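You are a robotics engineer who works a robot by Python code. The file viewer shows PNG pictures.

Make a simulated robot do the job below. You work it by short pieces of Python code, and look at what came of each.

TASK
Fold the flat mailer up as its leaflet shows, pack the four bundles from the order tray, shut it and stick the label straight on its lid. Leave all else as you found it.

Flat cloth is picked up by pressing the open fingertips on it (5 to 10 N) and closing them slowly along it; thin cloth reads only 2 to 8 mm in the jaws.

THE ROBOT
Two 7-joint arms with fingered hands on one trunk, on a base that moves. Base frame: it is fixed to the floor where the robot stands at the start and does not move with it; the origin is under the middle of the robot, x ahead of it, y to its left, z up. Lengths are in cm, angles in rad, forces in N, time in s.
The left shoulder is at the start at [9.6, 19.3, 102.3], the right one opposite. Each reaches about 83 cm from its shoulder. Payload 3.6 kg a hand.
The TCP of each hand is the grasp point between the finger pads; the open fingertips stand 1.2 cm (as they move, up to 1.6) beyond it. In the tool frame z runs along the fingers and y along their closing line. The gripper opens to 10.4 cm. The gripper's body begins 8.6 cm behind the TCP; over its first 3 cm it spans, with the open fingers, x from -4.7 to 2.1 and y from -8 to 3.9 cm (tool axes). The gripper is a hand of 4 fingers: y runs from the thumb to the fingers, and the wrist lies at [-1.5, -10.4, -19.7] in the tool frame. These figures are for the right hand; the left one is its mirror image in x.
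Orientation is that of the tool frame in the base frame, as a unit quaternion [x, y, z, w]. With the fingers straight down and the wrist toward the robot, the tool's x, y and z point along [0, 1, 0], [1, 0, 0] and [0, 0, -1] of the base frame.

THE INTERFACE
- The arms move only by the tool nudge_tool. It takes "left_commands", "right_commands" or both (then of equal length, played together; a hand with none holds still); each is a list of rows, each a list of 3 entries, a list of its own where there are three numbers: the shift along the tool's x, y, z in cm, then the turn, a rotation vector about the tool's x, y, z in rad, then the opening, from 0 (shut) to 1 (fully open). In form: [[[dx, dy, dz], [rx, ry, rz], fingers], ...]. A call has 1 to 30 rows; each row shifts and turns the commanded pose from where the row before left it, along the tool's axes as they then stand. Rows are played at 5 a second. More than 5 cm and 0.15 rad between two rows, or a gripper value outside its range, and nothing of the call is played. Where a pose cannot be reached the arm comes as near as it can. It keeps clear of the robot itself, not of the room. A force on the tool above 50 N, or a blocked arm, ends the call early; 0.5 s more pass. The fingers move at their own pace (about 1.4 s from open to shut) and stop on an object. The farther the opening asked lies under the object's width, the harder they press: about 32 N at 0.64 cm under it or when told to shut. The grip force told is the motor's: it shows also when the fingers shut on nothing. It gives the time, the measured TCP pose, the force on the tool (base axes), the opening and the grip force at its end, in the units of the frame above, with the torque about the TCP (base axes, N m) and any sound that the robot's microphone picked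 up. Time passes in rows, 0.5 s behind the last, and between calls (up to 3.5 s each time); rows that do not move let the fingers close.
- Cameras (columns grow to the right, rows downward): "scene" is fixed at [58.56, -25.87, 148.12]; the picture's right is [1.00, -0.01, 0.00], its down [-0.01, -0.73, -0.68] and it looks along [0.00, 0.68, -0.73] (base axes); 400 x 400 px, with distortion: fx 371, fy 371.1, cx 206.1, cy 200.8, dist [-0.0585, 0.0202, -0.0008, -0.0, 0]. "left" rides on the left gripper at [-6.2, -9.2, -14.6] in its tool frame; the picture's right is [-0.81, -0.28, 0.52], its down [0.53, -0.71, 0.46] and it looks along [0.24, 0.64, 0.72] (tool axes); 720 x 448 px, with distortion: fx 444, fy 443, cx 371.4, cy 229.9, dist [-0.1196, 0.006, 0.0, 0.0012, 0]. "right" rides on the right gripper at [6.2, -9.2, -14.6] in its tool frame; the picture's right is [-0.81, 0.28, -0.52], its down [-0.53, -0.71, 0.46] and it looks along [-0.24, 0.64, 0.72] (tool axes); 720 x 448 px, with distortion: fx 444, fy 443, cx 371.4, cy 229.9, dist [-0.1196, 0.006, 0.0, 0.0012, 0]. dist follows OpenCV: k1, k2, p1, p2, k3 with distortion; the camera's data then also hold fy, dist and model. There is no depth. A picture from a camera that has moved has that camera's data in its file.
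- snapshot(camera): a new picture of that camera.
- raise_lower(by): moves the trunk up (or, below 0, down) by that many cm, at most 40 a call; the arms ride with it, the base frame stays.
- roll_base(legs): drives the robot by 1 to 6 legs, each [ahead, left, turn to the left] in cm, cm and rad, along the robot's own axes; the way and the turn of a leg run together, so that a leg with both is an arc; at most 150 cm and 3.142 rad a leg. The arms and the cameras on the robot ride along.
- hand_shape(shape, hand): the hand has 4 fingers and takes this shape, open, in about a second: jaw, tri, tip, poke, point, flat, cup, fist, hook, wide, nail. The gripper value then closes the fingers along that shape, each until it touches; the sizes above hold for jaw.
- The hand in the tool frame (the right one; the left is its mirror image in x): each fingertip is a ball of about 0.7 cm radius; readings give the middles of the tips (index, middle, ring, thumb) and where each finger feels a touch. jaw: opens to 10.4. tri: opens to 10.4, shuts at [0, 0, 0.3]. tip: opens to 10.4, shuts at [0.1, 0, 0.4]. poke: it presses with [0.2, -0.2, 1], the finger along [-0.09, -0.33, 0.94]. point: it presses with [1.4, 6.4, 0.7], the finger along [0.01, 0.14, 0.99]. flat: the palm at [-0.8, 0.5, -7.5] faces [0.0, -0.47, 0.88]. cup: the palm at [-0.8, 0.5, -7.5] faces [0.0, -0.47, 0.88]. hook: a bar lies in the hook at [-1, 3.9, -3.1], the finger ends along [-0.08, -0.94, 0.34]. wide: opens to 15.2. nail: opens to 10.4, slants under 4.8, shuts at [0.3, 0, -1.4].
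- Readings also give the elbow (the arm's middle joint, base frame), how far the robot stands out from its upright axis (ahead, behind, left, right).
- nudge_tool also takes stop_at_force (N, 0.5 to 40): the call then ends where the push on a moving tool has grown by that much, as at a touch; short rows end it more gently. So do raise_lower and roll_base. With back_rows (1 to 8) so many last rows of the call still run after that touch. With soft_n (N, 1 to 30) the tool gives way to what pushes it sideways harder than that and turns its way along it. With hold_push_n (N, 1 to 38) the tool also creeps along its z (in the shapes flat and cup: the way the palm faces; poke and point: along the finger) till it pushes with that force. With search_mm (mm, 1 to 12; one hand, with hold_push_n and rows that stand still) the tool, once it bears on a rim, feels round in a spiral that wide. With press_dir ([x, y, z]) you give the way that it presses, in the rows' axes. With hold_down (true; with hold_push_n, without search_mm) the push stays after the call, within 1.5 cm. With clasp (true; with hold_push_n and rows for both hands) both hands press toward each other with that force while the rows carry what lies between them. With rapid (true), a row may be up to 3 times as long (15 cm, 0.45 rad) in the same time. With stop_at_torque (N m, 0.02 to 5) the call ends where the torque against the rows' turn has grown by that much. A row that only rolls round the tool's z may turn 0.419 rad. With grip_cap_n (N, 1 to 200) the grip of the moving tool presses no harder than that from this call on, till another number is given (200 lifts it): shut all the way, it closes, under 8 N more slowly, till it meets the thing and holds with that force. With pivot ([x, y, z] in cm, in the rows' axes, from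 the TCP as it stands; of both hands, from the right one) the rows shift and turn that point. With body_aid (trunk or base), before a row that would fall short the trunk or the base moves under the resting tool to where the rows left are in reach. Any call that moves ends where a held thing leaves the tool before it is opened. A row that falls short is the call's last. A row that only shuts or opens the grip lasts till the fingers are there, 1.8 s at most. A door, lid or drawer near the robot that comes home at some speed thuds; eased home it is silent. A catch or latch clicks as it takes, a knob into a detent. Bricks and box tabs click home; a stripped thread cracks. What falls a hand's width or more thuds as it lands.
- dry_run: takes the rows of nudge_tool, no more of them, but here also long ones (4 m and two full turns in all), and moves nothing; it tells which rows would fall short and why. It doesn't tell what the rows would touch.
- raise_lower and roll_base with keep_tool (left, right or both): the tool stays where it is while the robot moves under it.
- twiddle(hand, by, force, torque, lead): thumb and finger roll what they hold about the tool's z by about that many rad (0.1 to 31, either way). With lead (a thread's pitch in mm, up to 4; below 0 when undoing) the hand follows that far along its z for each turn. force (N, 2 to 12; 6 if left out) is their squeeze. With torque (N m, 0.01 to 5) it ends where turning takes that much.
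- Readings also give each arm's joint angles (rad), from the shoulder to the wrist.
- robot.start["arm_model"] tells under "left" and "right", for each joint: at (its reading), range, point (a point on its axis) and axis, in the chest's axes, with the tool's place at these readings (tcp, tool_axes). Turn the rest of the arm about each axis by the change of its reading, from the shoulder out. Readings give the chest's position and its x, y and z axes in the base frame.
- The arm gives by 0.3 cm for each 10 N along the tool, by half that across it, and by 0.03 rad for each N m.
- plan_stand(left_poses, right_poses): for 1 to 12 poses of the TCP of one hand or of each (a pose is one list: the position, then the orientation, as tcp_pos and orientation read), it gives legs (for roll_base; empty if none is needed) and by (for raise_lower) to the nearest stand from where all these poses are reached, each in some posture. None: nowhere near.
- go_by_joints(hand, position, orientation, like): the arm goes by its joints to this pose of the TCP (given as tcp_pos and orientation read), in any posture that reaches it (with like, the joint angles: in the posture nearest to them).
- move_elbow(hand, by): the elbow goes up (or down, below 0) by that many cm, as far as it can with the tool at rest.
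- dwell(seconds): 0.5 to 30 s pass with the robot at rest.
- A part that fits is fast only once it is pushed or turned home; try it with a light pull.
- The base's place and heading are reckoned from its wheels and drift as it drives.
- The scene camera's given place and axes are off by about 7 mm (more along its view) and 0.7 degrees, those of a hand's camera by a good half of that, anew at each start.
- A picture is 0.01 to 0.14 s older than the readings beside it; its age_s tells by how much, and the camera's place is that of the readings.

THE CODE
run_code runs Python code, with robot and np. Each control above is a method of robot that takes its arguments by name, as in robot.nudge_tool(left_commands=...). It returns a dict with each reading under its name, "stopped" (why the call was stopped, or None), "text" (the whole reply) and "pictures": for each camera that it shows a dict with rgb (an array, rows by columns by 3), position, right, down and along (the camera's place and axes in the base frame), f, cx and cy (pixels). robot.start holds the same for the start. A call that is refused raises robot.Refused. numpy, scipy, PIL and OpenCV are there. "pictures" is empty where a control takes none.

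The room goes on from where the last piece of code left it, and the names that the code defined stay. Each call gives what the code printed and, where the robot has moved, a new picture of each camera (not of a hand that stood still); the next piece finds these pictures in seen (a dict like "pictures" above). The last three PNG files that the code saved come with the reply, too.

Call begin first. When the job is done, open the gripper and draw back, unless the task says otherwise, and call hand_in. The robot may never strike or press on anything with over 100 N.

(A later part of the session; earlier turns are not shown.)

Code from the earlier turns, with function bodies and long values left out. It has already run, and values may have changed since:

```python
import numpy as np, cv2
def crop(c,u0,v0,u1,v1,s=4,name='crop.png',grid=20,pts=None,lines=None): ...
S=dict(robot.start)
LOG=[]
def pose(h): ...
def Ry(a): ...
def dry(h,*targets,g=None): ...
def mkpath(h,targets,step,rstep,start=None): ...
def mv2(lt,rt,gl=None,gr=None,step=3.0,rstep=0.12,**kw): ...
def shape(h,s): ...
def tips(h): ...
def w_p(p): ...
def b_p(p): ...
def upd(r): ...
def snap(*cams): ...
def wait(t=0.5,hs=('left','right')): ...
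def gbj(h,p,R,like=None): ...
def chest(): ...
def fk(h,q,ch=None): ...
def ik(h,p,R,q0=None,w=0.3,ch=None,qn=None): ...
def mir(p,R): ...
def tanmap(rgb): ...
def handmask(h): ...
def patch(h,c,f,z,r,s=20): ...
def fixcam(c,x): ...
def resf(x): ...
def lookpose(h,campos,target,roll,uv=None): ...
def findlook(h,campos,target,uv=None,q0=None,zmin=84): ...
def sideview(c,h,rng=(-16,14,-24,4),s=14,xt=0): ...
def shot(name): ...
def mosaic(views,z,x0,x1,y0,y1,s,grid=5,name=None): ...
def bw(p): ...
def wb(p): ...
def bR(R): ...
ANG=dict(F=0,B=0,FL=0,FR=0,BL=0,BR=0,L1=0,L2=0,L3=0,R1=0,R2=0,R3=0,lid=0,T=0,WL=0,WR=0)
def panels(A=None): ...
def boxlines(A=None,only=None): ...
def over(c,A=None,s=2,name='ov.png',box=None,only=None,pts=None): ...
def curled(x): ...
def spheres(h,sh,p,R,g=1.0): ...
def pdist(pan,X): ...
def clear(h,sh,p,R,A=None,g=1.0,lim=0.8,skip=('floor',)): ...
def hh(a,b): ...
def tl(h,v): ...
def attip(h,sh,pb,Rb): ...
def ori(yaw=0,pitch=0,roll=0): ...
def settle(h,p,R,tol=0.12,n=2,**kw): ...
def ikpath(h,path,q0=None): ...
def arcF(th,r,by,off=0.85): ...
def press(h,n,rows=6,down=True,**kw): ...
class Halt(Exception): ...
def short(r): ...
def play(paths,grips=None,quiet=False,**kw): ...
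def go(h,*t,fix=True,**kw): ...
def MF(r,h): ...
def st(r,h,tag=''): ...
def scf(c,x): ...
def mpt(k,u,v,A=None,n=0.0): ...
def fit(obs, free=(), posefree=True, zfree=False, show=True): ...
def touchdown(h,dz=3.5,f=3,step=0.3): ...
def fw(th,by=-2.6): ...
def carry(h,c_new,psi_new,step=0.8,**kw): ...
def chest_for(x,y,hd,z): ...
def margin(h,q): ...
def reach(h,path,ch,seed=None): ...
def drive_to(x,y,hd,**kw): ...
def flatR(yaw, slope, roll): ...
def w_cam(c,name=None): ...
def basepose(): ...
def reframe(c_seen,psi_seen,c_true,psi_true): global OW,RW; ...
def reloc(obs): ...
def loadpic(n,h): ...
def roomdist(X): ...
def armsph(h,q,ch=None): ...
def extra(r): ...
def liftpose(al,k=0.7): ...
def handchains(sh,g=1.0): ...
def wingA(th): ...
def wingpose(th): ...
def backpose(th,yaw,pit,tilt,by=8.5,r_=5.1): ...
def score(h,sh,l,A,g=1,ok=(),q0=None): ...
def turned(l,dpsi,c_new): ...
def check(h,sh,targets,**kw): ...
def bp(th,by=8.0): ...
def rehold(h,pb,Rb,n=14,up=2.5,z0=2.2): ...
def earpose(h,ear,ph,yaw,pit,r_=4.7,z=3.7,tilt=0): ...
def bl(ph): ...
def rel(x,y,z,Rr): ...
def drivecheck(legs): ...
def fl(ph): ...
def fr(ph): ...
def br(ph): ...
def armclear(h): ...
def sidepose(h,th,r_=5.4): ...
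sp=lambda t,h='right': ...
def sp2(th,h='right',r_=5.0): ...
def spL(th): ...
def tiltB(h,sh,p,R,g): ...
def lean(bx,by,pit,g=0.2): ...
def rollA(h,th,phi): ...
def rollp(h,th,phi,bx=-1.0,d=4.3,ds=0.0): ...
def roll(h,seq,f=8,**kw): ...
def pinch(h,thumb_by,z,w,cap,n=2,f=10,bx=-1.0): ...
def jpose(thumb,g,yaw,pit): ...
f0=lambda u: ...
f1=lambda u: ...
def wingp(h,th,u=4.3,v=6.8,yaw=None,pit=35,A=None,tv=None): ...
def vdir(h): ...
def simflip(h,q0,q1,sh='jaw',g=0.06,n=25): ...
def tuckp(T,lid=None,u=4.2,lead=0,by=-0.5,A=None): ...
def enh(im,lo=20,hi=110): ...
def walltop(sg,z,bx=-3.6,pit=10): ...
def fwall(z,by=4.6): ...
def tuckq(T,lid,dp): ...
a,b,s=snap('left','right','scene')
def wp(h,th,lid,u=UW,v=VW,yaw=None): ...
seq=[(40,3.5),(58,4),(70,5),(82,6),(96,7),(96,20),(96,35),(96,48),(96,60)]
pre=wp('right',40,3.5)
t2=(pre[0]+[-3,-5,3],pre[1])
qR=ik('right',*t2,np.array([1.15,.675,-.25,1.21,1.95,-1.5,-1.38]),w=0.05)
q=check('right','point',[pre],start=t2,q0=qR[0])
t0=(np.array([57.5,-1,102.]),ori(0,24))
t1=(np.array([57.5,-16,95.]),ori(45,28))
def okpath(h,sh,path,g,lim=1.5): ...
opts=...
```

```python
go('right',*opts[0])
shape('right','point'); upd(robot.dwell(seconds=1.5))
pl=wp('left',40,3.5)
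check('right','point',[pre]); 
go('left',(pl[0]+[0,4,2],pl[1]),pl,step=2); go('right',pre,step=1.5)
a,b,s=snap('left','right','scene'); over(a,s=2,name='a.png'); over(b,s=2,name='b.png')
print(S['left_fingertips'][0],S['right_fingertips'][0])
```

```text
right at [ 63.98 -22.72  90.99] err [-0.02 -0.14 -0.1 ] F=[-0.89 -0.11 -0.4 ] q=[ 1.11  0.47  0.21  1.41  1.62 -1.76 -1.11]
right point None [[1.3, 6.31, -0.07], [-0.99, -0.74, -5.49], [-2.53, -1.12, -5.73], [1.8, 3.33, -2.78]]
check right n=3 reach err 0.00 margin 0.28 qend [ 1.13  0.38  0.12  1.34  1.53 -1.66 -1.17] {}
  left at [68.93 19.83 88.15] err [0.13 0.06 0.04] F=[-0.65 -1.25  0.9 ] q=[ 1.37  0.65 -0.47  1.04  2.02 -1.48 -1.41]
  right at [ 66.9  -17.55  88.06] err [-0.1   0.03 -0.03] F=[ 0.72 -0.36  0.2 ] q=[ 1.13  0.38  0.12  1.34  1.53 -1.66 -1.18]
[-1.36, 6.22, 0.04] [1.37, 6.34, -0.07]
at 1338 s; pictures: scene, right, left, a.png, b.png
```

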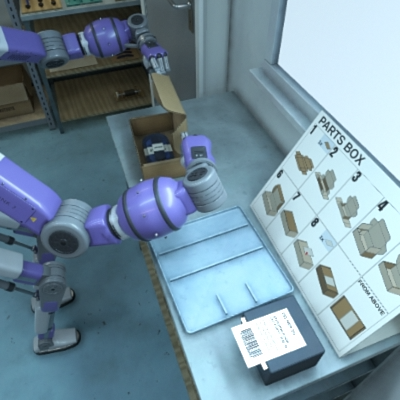

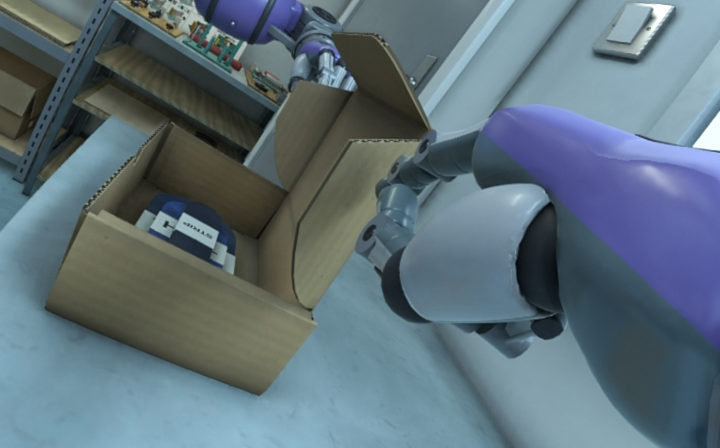

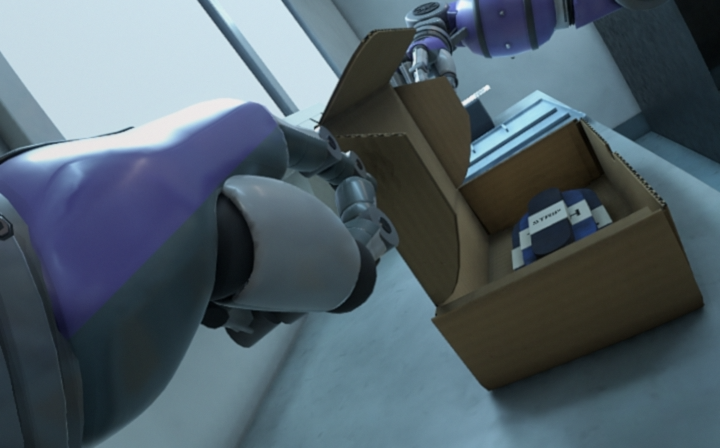

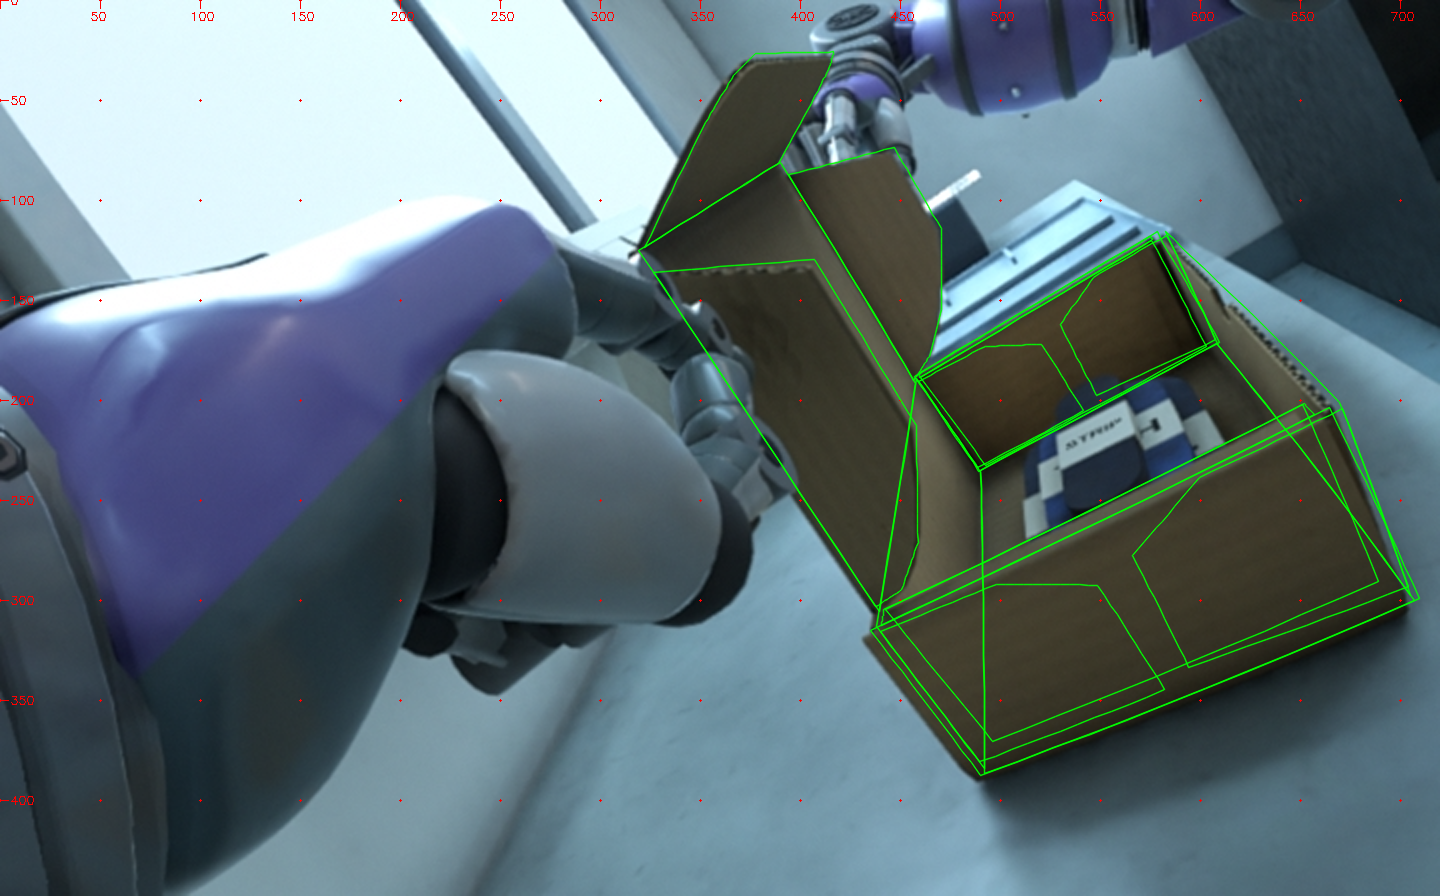

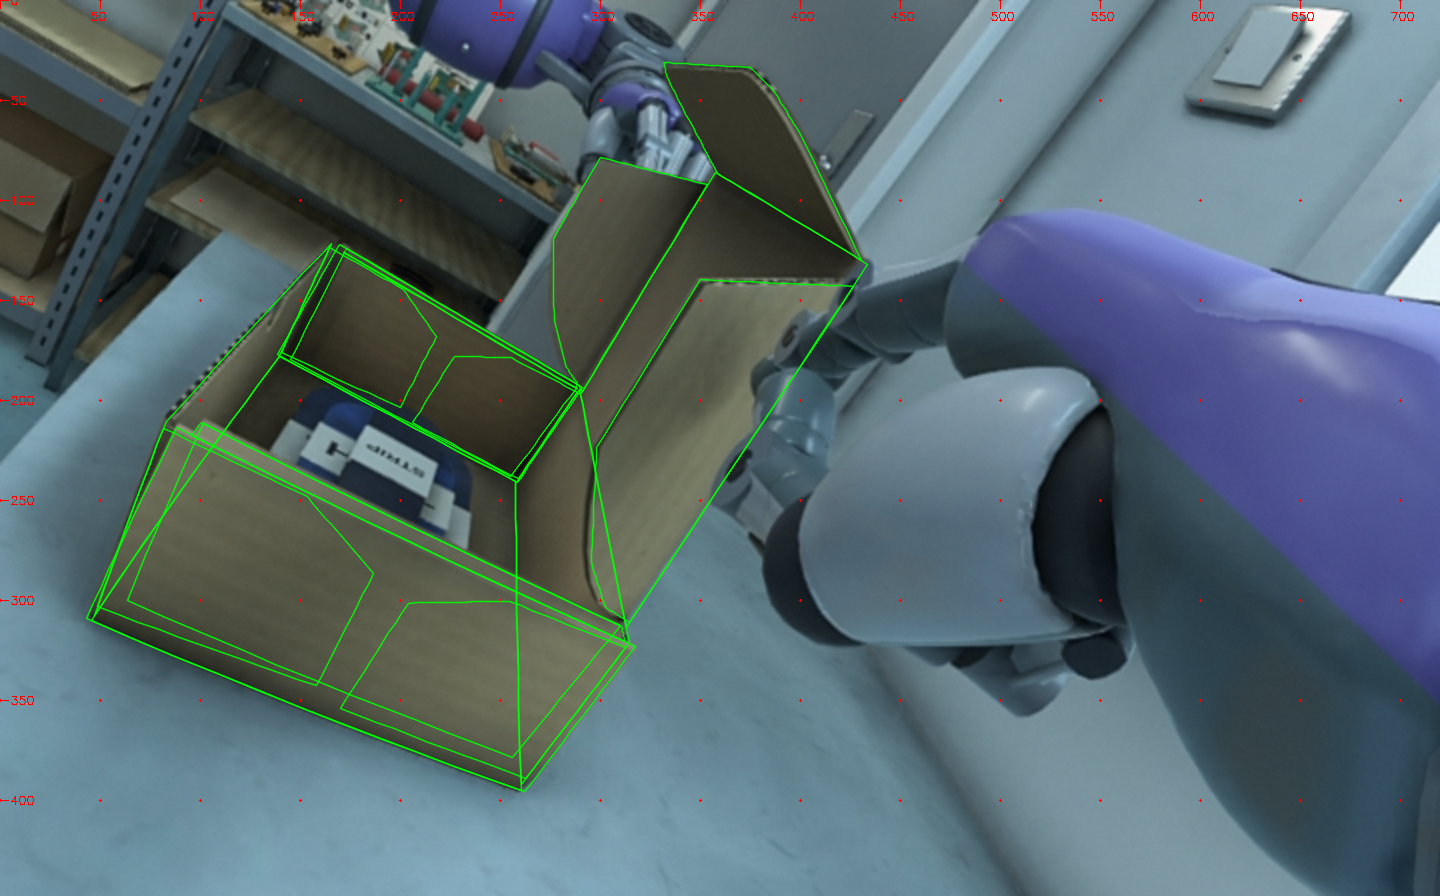

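```python
obs=[(a,('L1',0,-6.78,-0.15),(704,307)),(a,('L1',0,6.78,-0.15),(487,390)),(a,('L1',6.5,6.78,-0.15),(431,320)),(a,('F',6.3,11),(666,204)),(a,('WL',5.4,10.5),(406,133)),(a,('WR',5.4,10.5),(445,76)),
     (b,('R1',0,-6.78,-0.15),(44,309)),(b,('R1',0,6.78,-0.15),(262,395)),(b,('R1',6.5,6.78,-0.15),(317,324)),(b,('WR',5.4,10.5),(349,140)),(b,('WL',5.4,10.5),(300,80)),(b,('lid',12.9,10.2),(358,87)),(a,('lid',12.9,-10.2),(389,82))]
fit(obs,free=['lid','WL','WR'])
TVL=np.array([-1.38,6.3,0.0]); TVR=np.array([1.4,6.35,-0.05])
def both(seq,step=0.5,**kw):
    r=mv2([wp('left',*x) for x in seq],[wp('right',*x) for x in seq],step=step,rstep=0.06,quiet=True,stop_at_force=kw.pop('f',10),**kw)
    for h in ('left','right'): st(r,h,h)
    return r
r=both([(50,3.5),(60,4),(70,5),(82,6),(90,6.5)])
a,b=snap('left','right'); A_={'WL':90,'WR':90,'lid':6.5}; over(a,A_,s=2,name='a.png'); over(b,A_,s=2,name='b.png')
```

```text
fit c [63.12  1.53 76.05] psi -3.35 deg {'lid': np.float64(4.0), 'WL': np.float64(61.7), 'WR': np.float64(56.8)} res [ 3.1 -2.4 -0.9  1.2 -1.3 -2.4 -0.   0.8 -0.9 -1.4  1.5 -2.2  0.4 -0.7  0.7  1.1  2.1 -1.5  0.4  0.2  0.5 -0.7  0.4 -0.5  1.  -1.5]
left tip [ 2.26 11.1  15.06] F [ 0.66  1.89 -1.  ] touch [[-1.83, 6.82, 0.58], None, None, None] | None []
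right tip [  2.26 -11.26  15.11] F [-0.1 -2.4 -0.7] touch [[1.86, 6.74, 0.55], None, None, None] | None []
at 1341 s; pictures: scene, right, left, a.png, b.png
```

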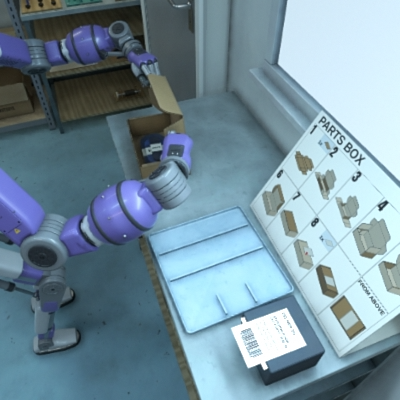

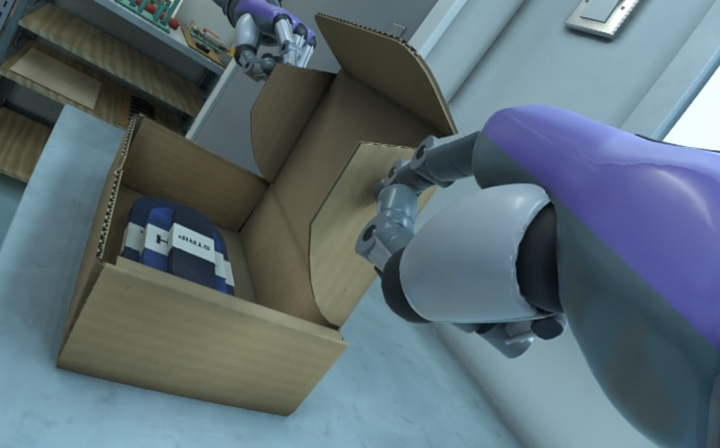

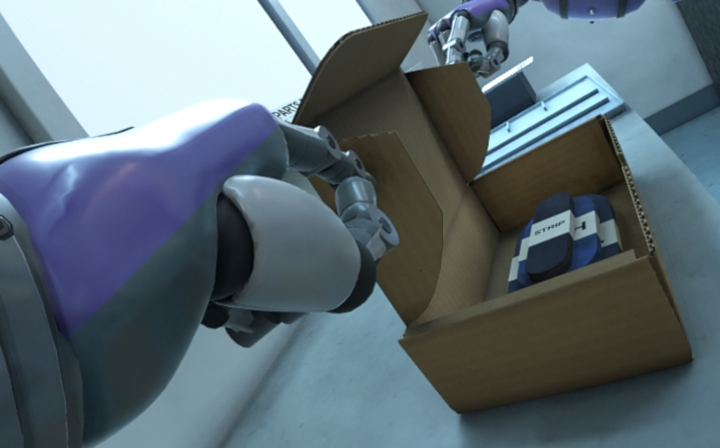

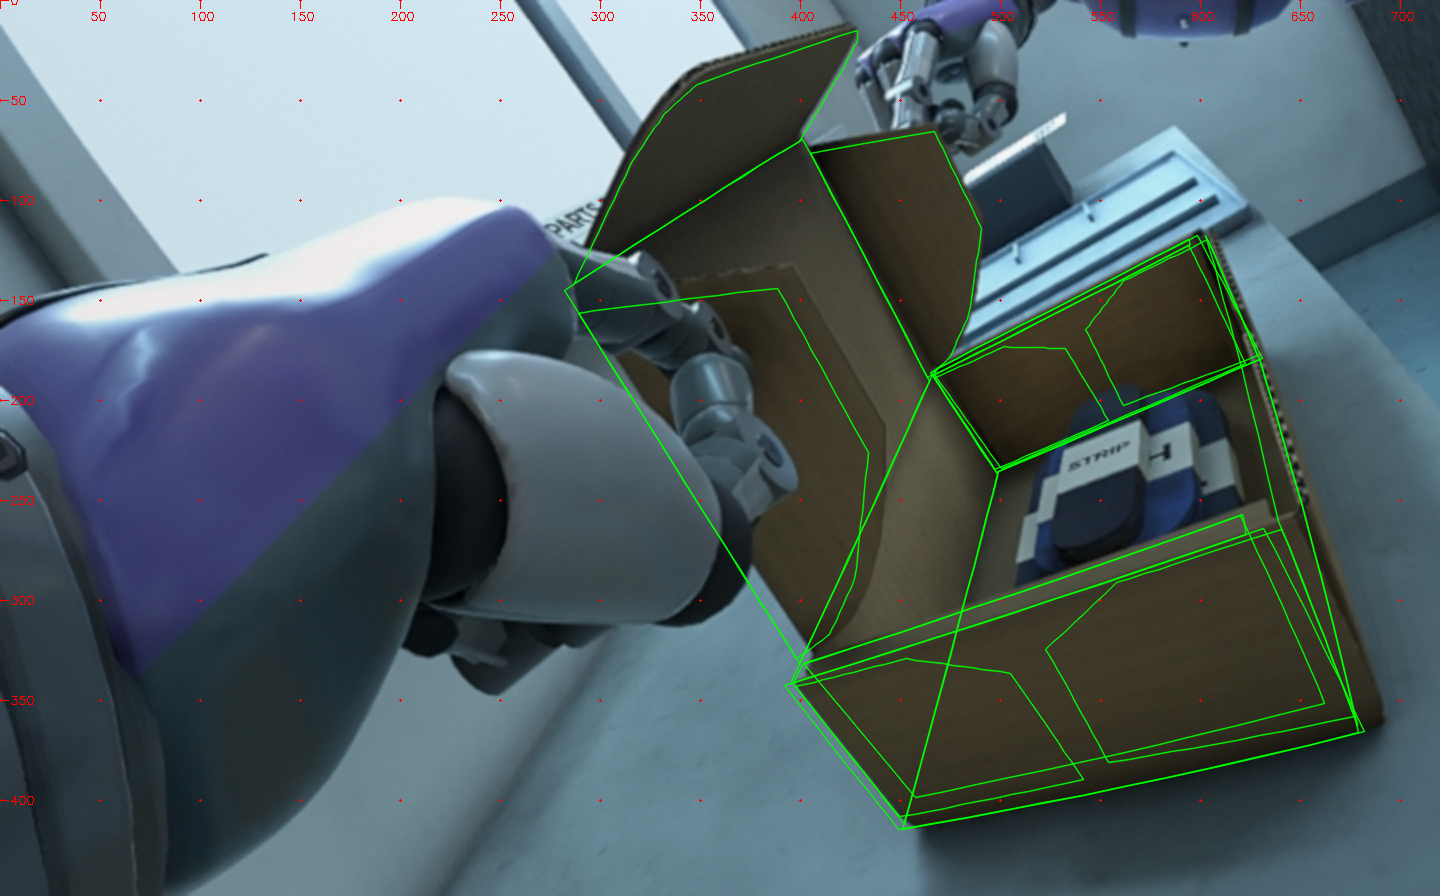

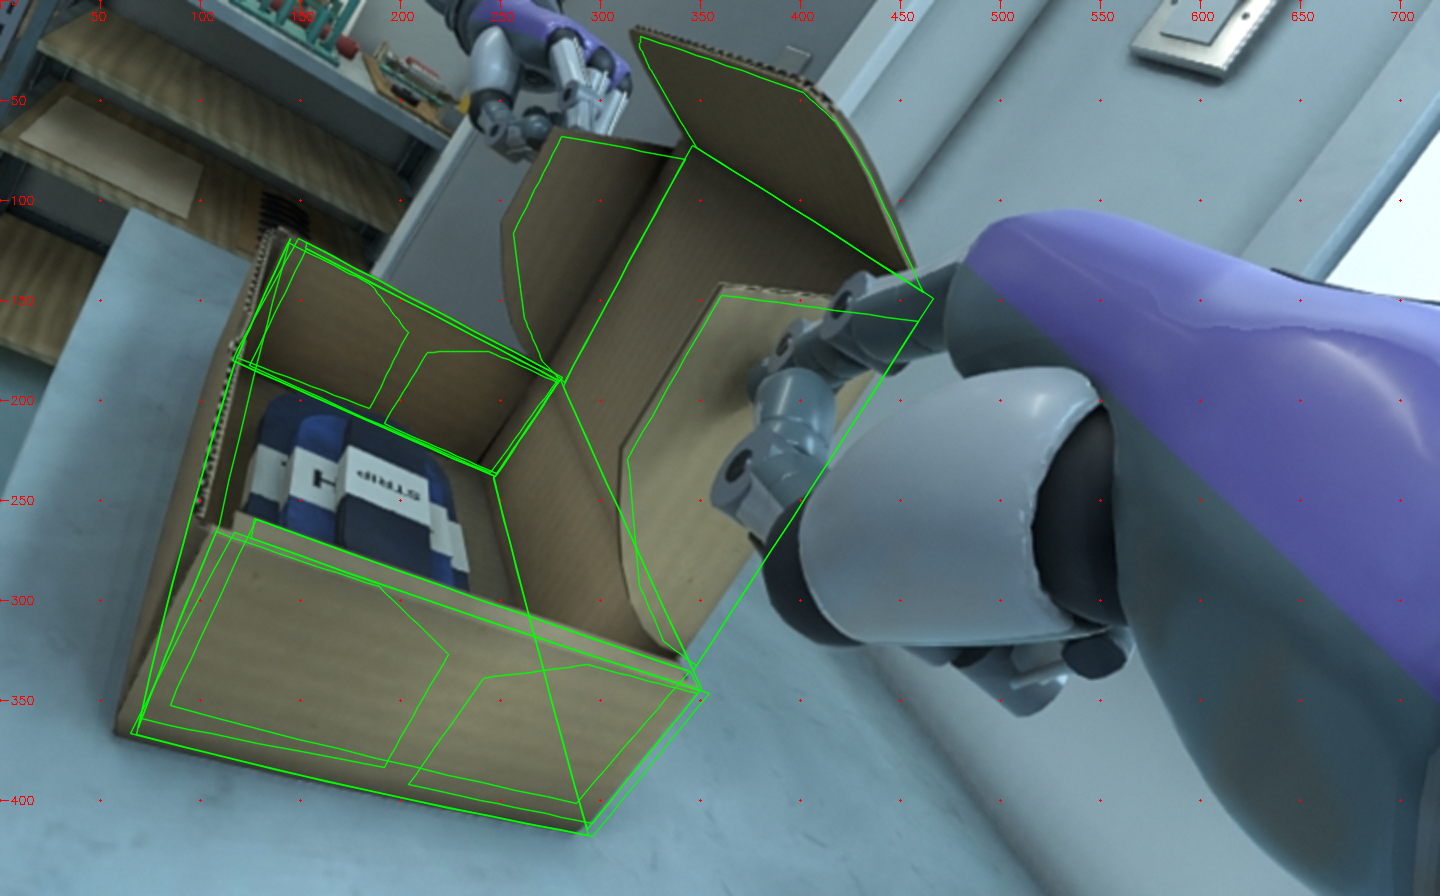

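```python
ANG.update(WL=90,WR=90,lid=6.5)
obs=[(a,('L1',0,-6.78,-0.15),(692,360)),(a,('L1',0,6.78,-0.15),(458,412)),(a,('L1',6.5,6.78,-0.15),(398,340)),(a,('F',6.3,11),(653,252)),(a,('WL',5.4,10.5),(397,132)),(a,('WL',5.4,5.8),(443,212)),(a,('WR',5.4,10.5),(468,62)),(a,('lid',12.9,-10.2),(400,68)),
     (b,('R1',0,-6.78,-0.15),(57,366)),(b,('R1',0,6.78,-0.15),(288,417)),(b,('R1',6.5,6.78,-0.15),(349,344)),(b,('WR',5.4,10.5),(360,141)),(b,('WR',5.4,5.8),(309,223)),(b,('WL',5.4,10.5),(278,63)),(b,('lid',12.9,10.2),(341,69))]
fit(obs,free=['lid','WL','WR'])
def onwing():
    for h,k in (('left','WL'),('right','WR')):
        o,U,V,N,_=panels()[k]; d=wb(tips(h)[0])-o; print(h,'u,v,n',round(d@U,2),round(d@V,2),round(d@N,2))
onwing(); over(a,s=2,name='a.png'); over(b,s=2,name='b.png')
```

```text
fit c [62.54  1.52 76.05] psi -2.73 deg {'lid': np.float64(5.0), 'WL': np.float64(96.9), 'WR': np.float64(91.2)} res [ 4.7  1.9 -0.3  3.1  0.8  0.2  1.5  1.1 -0.1 -0.   0.4  1.1 -0.6  0.3  1.6 -0.  -2.4  1.8  2.2  1.1  1.   0.5 -1.5  0.5  0.6  0.3  1.2  2.   2.   0.6]
left u,v,n 2.82 9.04 -1.26
right u,v,n 3.17 9.11 -1.11
at 1341 s; pictures: a.png, b.png
```

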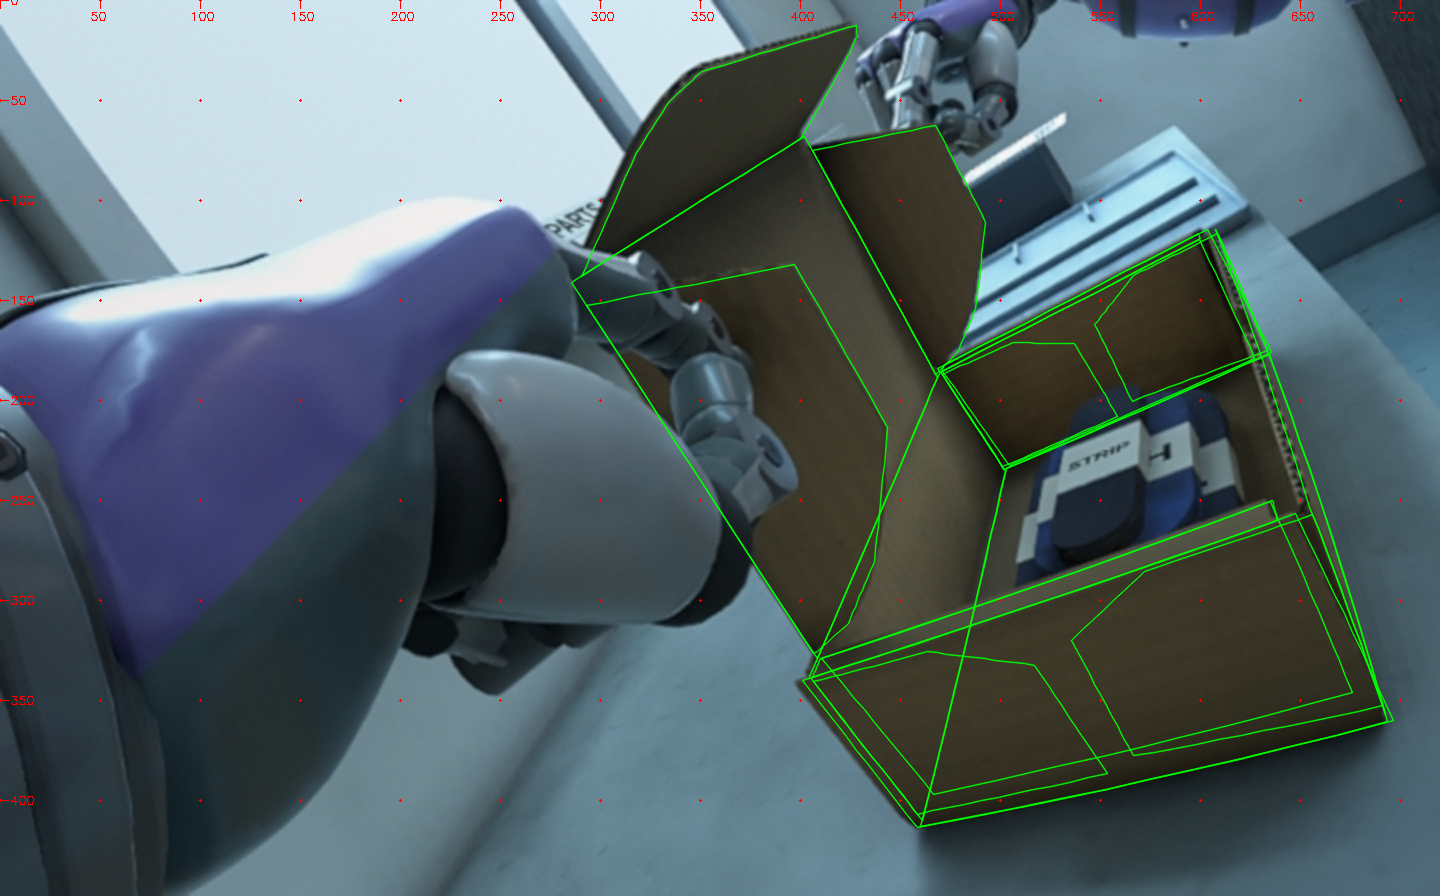

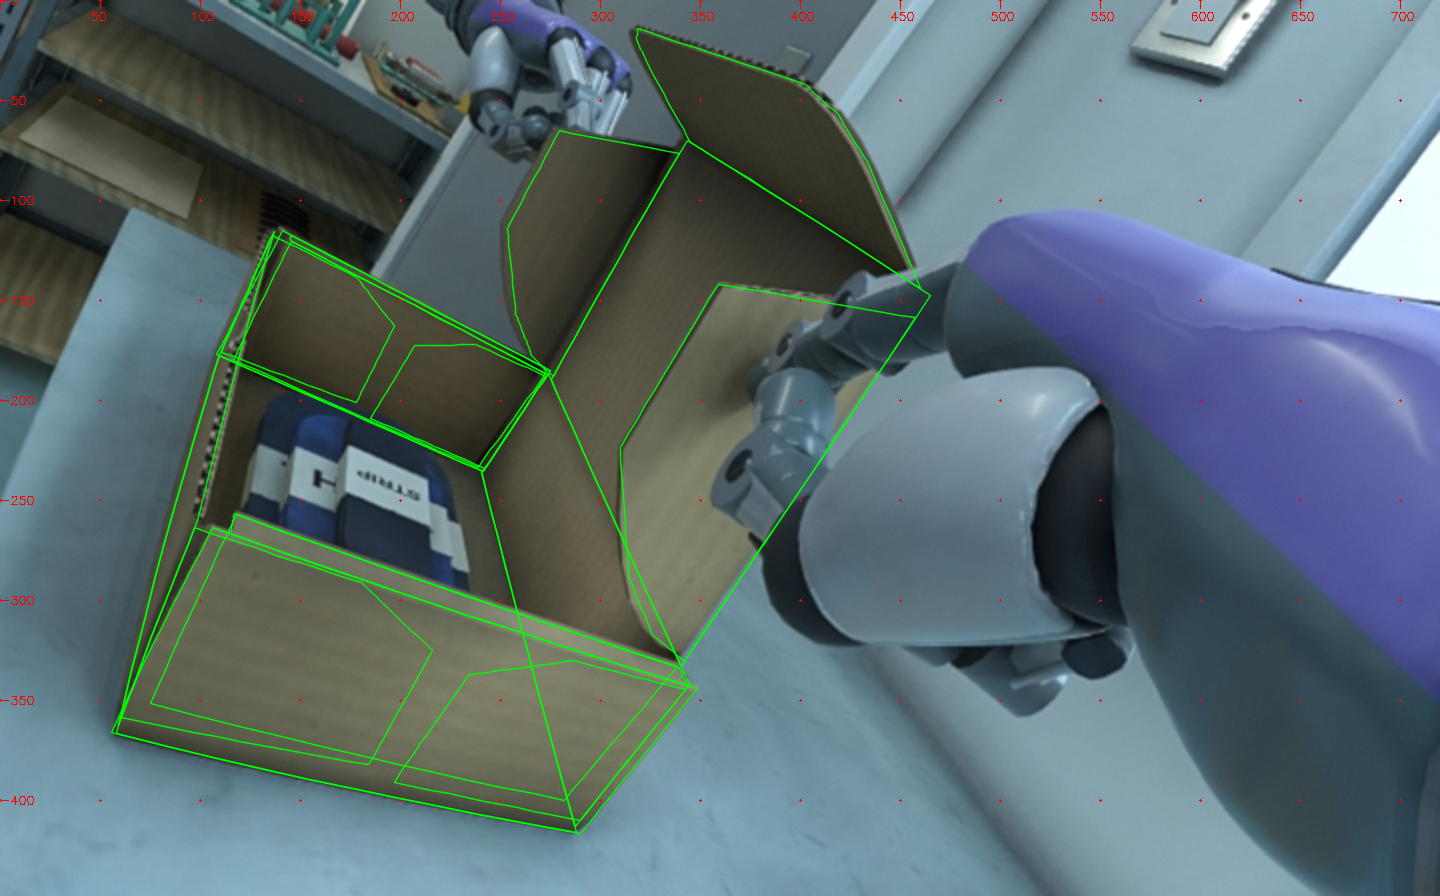

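```python
H0=panels()['lid'][0].copy(); L0=ANG['lid']
T0={h:wb(tips(h)[0]) for h in ('left','right')}; P0={h:pose(h) for h in ('left','right')}
INW={'left':0.0,'right':0.22}
def dragp(h,beta,dr=0.0,out=0.0):
    d=T0[h]-H0; sg=1 if h=='left' else -1
    e=Ry(-np.radians(beta-L0))@d; k=1+dr/np.hypot(e[0],e[2]); e=e*[k,1,k]; e[1]-=sg*(INW[h]-out)
    return P0[h][0]+bR(np.eye(3))@(e-d),P0[h][1]
def drag(betas,dr=0.0,out=0.0,step=0.5,f=10):
    r=mv2([dragp('left',x,dr,out) for x in betas],[dragp('right',x,dr,out) for x in betas],step=step,quiet=True,stop_at_force=f)
    for h in ('left','right'): st(r,h,h)
    return r
drag([L0]); r=drag([10,15,20,25],dr=-0.1)
a,b=snap('left','right'); A_={'lid':25}; over(a,A_,s=2,name='a.png'); over(b,A_,s=2,name='b.png')
```

```text
left tip [ 2.8 11.1 15.1] F [-0.66  2.04 -0.6 ] touch [[-1.88, 6.72, 0.52], None, None, None] | None []
right tip [  2.8 -11.1  15.3] F [-0.71 -0.81  0.6 ] touch [[1.89, 6.88, 0.56], None, None, None] | None []
left tip [ 0.27 11.05 13.29] F [0.12 1.55 0.1 ] touch [[-1.8, 6.88, 0.49], None, None, None] | None []
right tip [ -0.05 -11.16  13.38] F [-0.31 -1.48 -0.1 ] touch [[1.4, 6.89, 0.47], None, None, None] | None []
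at 1344 s; pictures: scene, right, left, a.png, b.png
```

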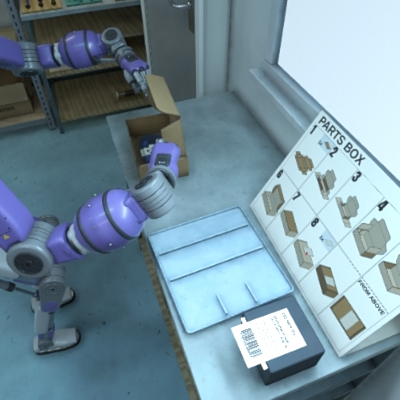

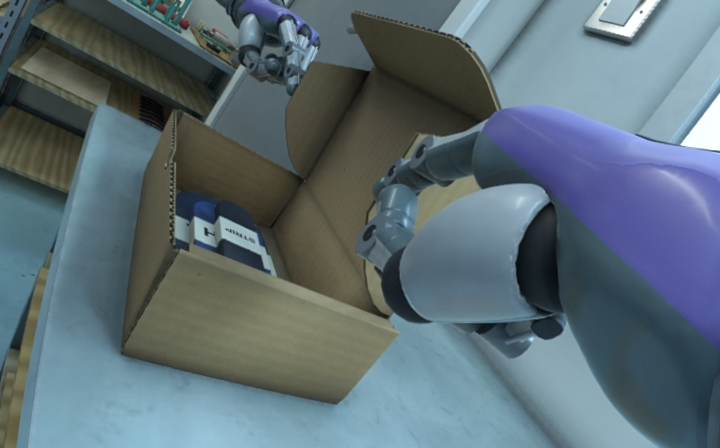

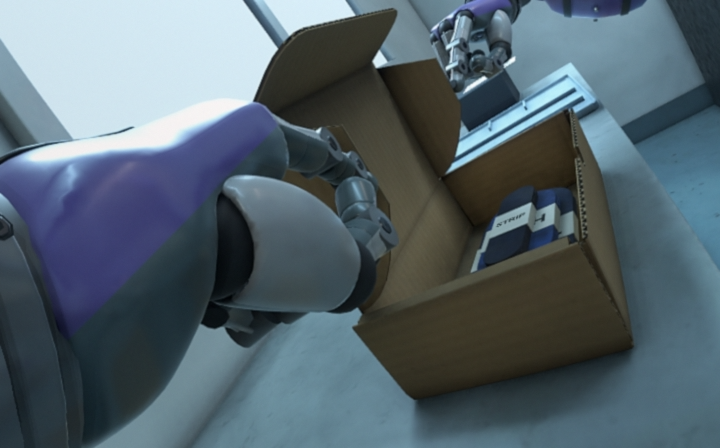

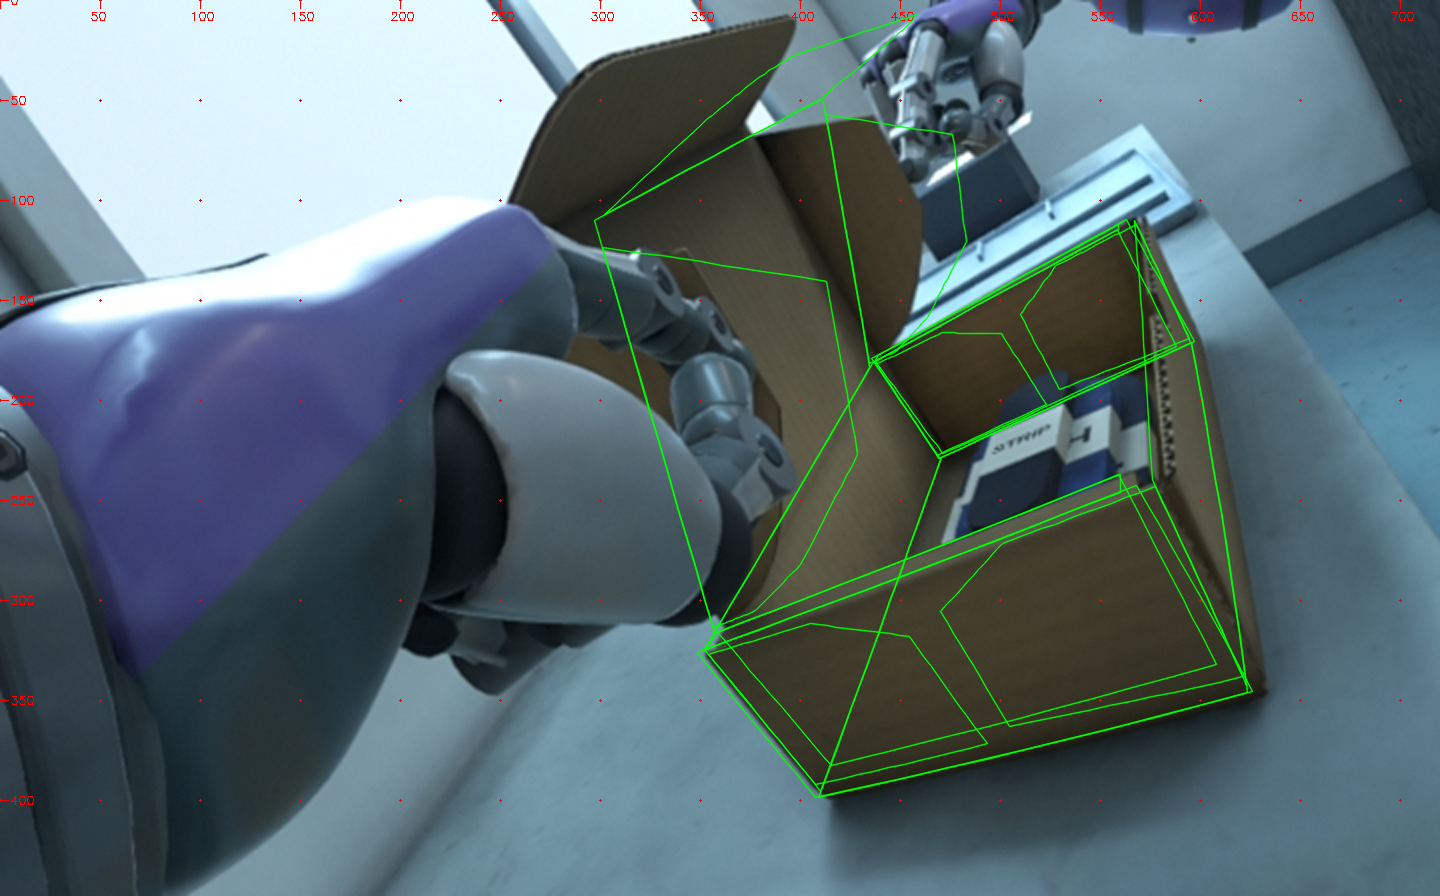

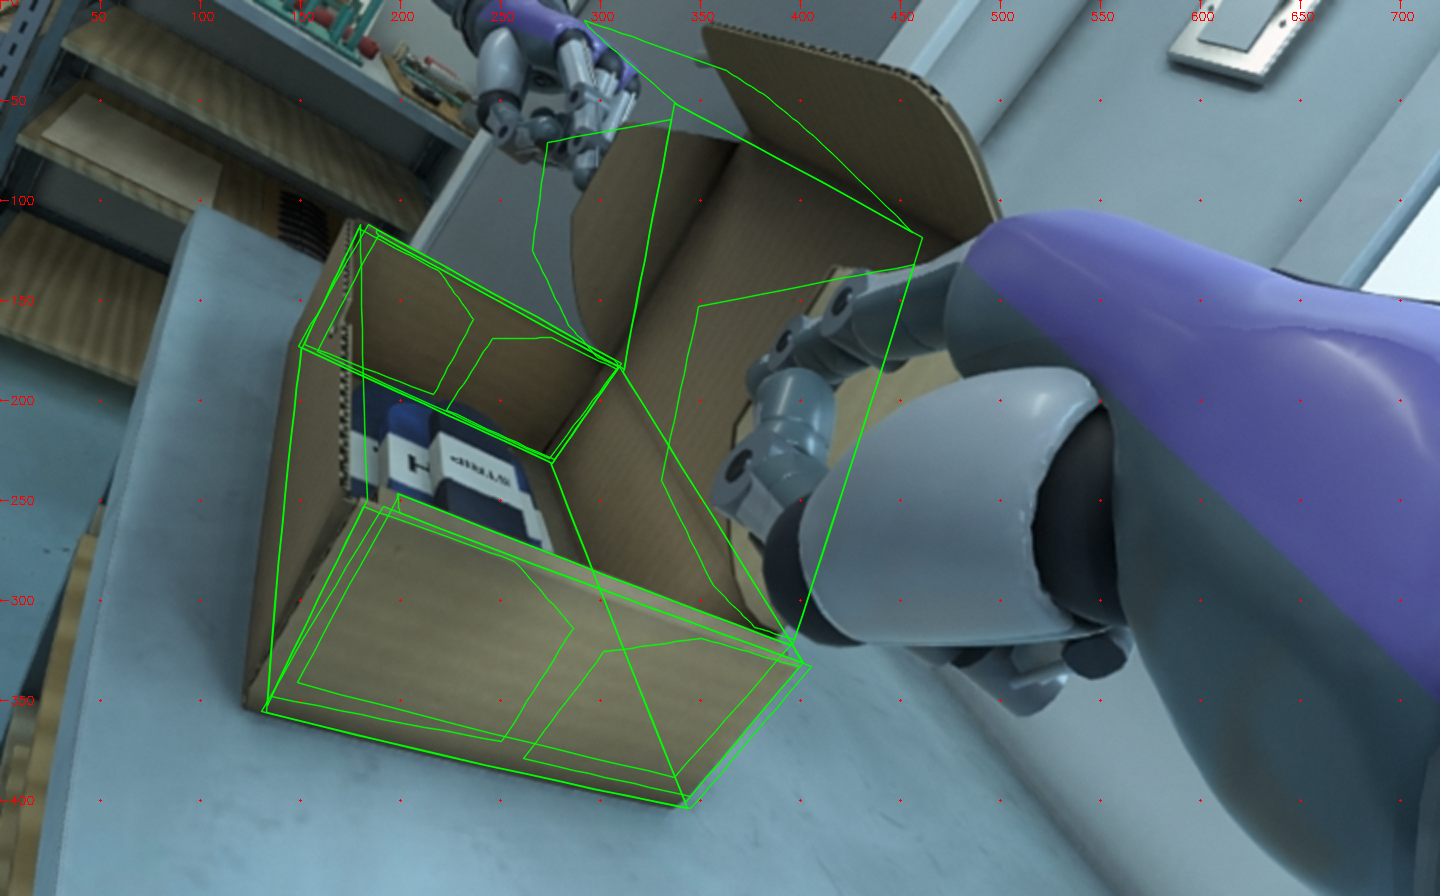

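```python
obs=[(a,('L1',0,-6.78,-0.15),(634,346)),(a,('L1',0,6.78,-0.15),(415,399)),(a,('L1',6.5,6.78,-0.15),(353,327)),(a,('F',6.3,11),(585,240)),(a,('WL',5.4,10.5),(342,124)),(a,('WL',5.4,5.8),(390,204)),(a,('WR',5.4,10.5),(436,58)),(a,('lid',12.9,-10.2),(373,62)),
     (b,('R1',0,-6.78,-0.15),(121,354)),(b,('R1',0,6.78,-0.15),(337,403)),(b,('R1',6.5,6.78,-0.15),(399,333)),(b,('WR',5.4,10.5),(417,133)),(b,('WR',5.4,5.8),(365,213)),(b,('WL',5.4,10.5),(316,61)),(b,('lid',12.9,10.2),(374,66))]
fit(obs,free=['lid','WL','WR']); onwing()
over(a,s=2,name='a.png'); crop(b,340,270,440,370,s=8,name='c.png',grid=0)
for r in LOG[-3:]: print(r['text'][:0],r['left_torque'],r['right_torque'],r['left_fingertips'][0],r['right_fingertips'][0])
```

```text
fit c [62.11  1.61 76.05] psi -2.93 deg {'lid': np.float64(6.3), 'WL': np.float64(94.3), 'WR': np.float64(90.5)} res [ 0.7  0.5 -3.8  0.8 -2.5 -1.9 -0.7 -2.9  0.1 -1.  -1.  -0.8  0.4 -1.4 -0.  -0.4 -0.6 -0.8  2.7  1.   2.5 -2.6 -0.3 -0.9  2.8 -0.5 -3.2 -0.8  0.6 -1.4]
left u,v,n 5.14 7.59 -1.16
right u,v,n 5.43 7.71 -1.08
 [-0.11  0.03  0.04] [0.05 0.02 0.02] [-1.25, 6.19, 0.05] [1.37, 6.22, 0.12]
 [-0.07  0.01  0.03] [ 0.05  0.03 -0.01] [-1.38, 6.22, -0.01] [1.31, 6.27, -0.07]
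 [-0.06 -0.03 -0.01] [ 0.08 -0.03  0.  ] [-1.43, 6.29, 0.0] [1.31, 6.27, -0.07]
at 1344 s; pictures: a.png, c.png
```

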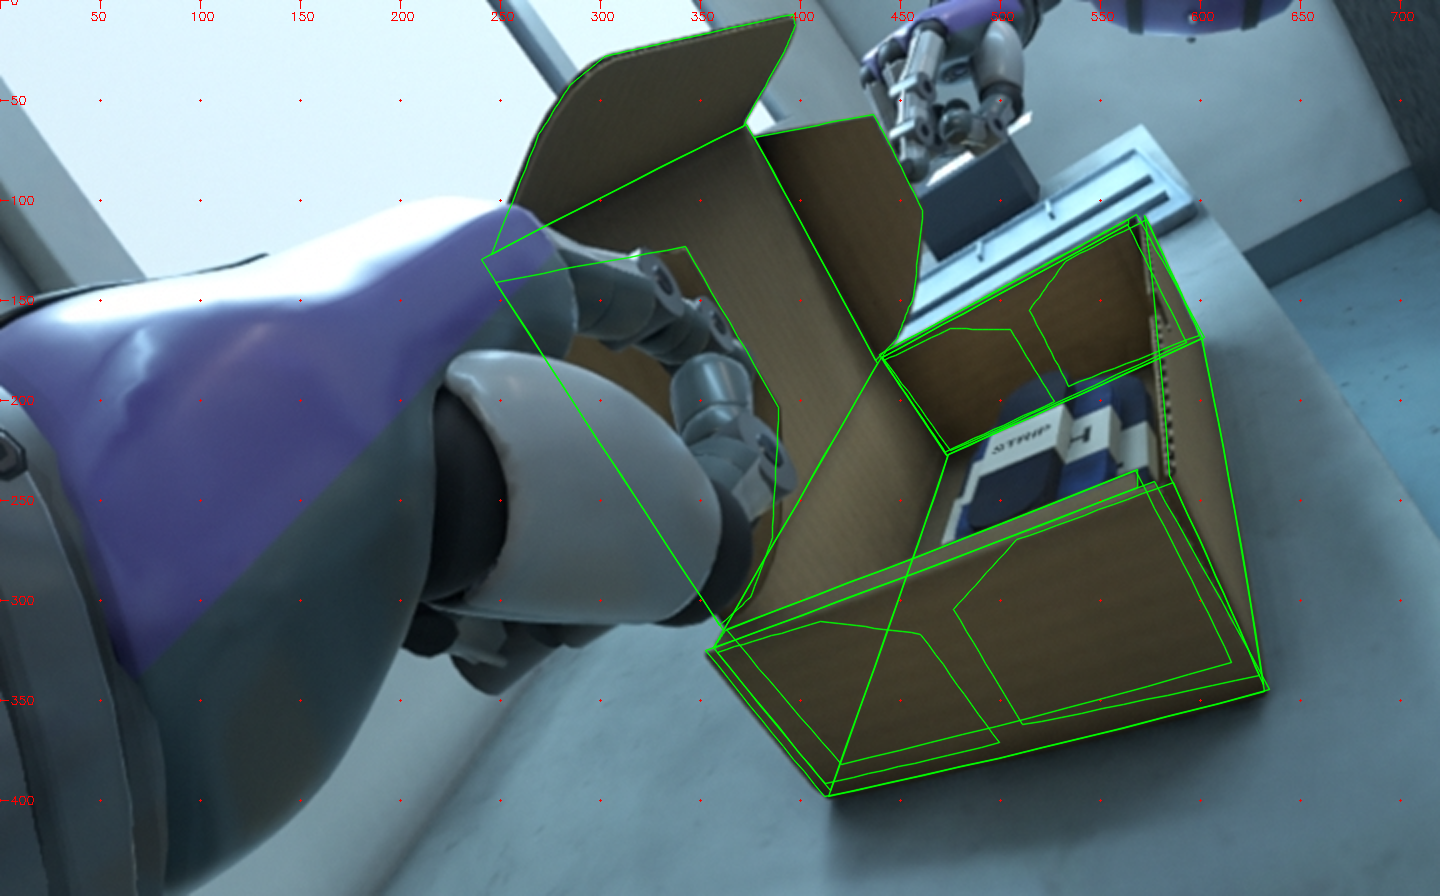

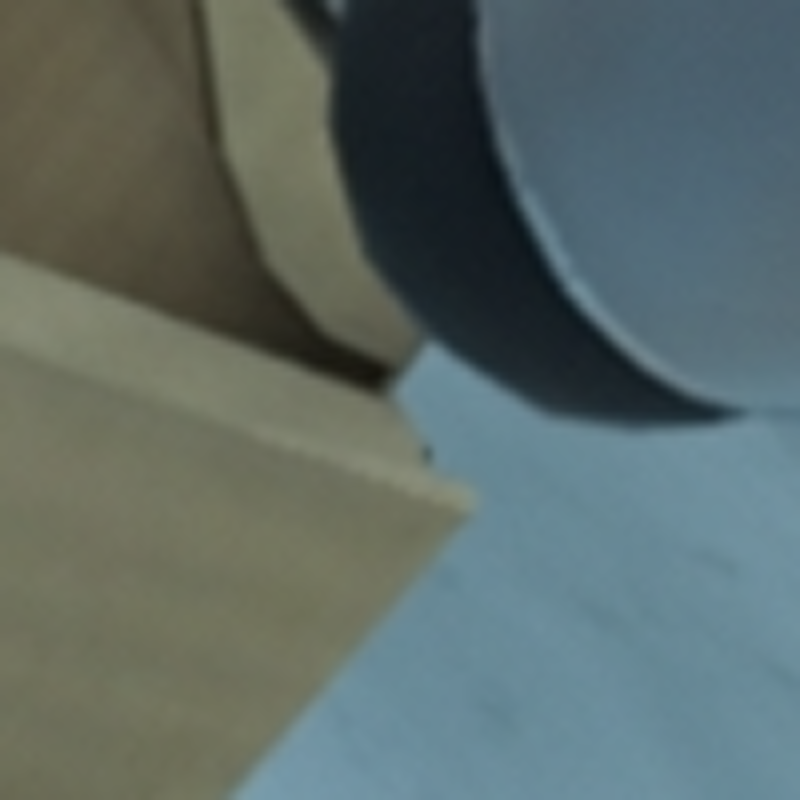

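```python
r=mv2([wp('left',72,5,u=4.6,v=8.4),wp('left',45,4,u=4.0,v=9)],[wp('right',72,5,u=4.6,v=8.4),wp('right',42,4,u=4.0,v=9)],step=0.5,rstep=0.06,quiet=True,stop_at_force=8)
for h in ('left','right'): st(r,h,h)
ANG.update(WL=62,WR=58,lid=4)
a,b=snap('left','right'); over(a,s=2,name='a.png'); over(b,s=2,name='b.png')
GL=0.476
def Lpose(th,lid,u=3.3,v=9.3,lift=0.0,out=0.0,Te=62,pit=62):
    A={**ANG,'lid':lid,'WL':th}; o,U,V,N,_=panels(A)['WL']; NT=panels({**A,'T':Te})['T'][3]
    Rw=bR(Ry(-np.radians(A['B']-90+lid+Te-90))@ori(-90,pit))
    return bw(o+u*U+v*V-(1.1+out)*N-lift*NT)-Rw@np.array([0,-(0.8+5.2*GL),0.25]),Rw
q=None; prev=None
for th,lid,lf in ((40,4,1),(62,4,1),(80,4,0.8),(94,4,0.4),(94,15,0),(94,30,0),(94,45,0),(94,60,0)):
    t=Lpose(th,lid,lift=lf); qq,ep,er=ik('left',*t,q,w=0.05); q=qq
    print(th,lid,t[0],qq,round(ep,2),round(margin('left',qq),2),clear('left','jaw',*t,{'lid':lid,'WL':max(th,62)},GL,0.5))
```

```text
left tip [ 3.63 13.67 15.19] F [-0.54 -0.34 -0.3 ] touch None | None []
right tip [  4.2  -13.81  14.9 ] F [ 0.41 -0.04  0.5 ] touch None | None []
40 4 [69.12 13.39 95.2 ] [ 1.48  0.42 -0.37  0.7   2.26 -1.65 -1.12] 0.0 0.35 {}
62 4 [67.97 12.73 95.13] [ 1.41  0.44 -0.36  0.84  2.27 -1.6  -1.08] 0.0 0.41 {'WL:thumb': 0.5}
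80 4 [67.18 11.91 94.9 ] [ 1.36  0.45 -0.35  0.93  2.27 -1.56 -1.06] 0.0 0.45 {'WL:thumb': 0.3}
94 4 [66.67 11.14 94.51] [ 1.33  0.45 -0.35  0.97  2.27 -1.53 -1.05] 0.0 0.48 {'lid:middle': 0.5, 'T:index': 0.4, 'T:middle': 0.4, 'WL:thumb': 0.2}
94 15 [64.31 11.27 93.4 ] [ 1.23  0.47 -0.3   1.12  2.27 -1.53 -1.21] 0.0 0.48 {'lid:middle': 0.1, 'T:index': 0.0, 'T:middle': 0.0, 'WL:thumb': 0.2}
94 30 [61.62 11.4  91.74] [ 1.11  0.48 -0.23  1.25  2.26 -1.56 -1.44] 0.0 0.45 {'lid:middle': 0.1, 'T:index': 0.0, 'T:middle': 0.0, 'WL:thumb': 0.2}
94 45 [59.45 11.51 89.44] [ 1.01  0.47 -0.18  1.32  2.24 -1.61 -1.71] 0.0 0.4 {'lid:middle': 0.1, 'T:index': 0.0, 'T:middle': 0.0, 'WL:thumb': 0.2}
94 60 [57.96 11.59 86.66] [ 0.93  0.46 -0.14  1.34  2.2  -1.67 -2.01] 0.0 0.34 {'lid:middle': 0.1, 'T:index': 0.0, 'T:middle': 0.0, 'WL:thumb': 0.2}
at 1347 s; pictures: scene, right, left, a.png, b.png
```

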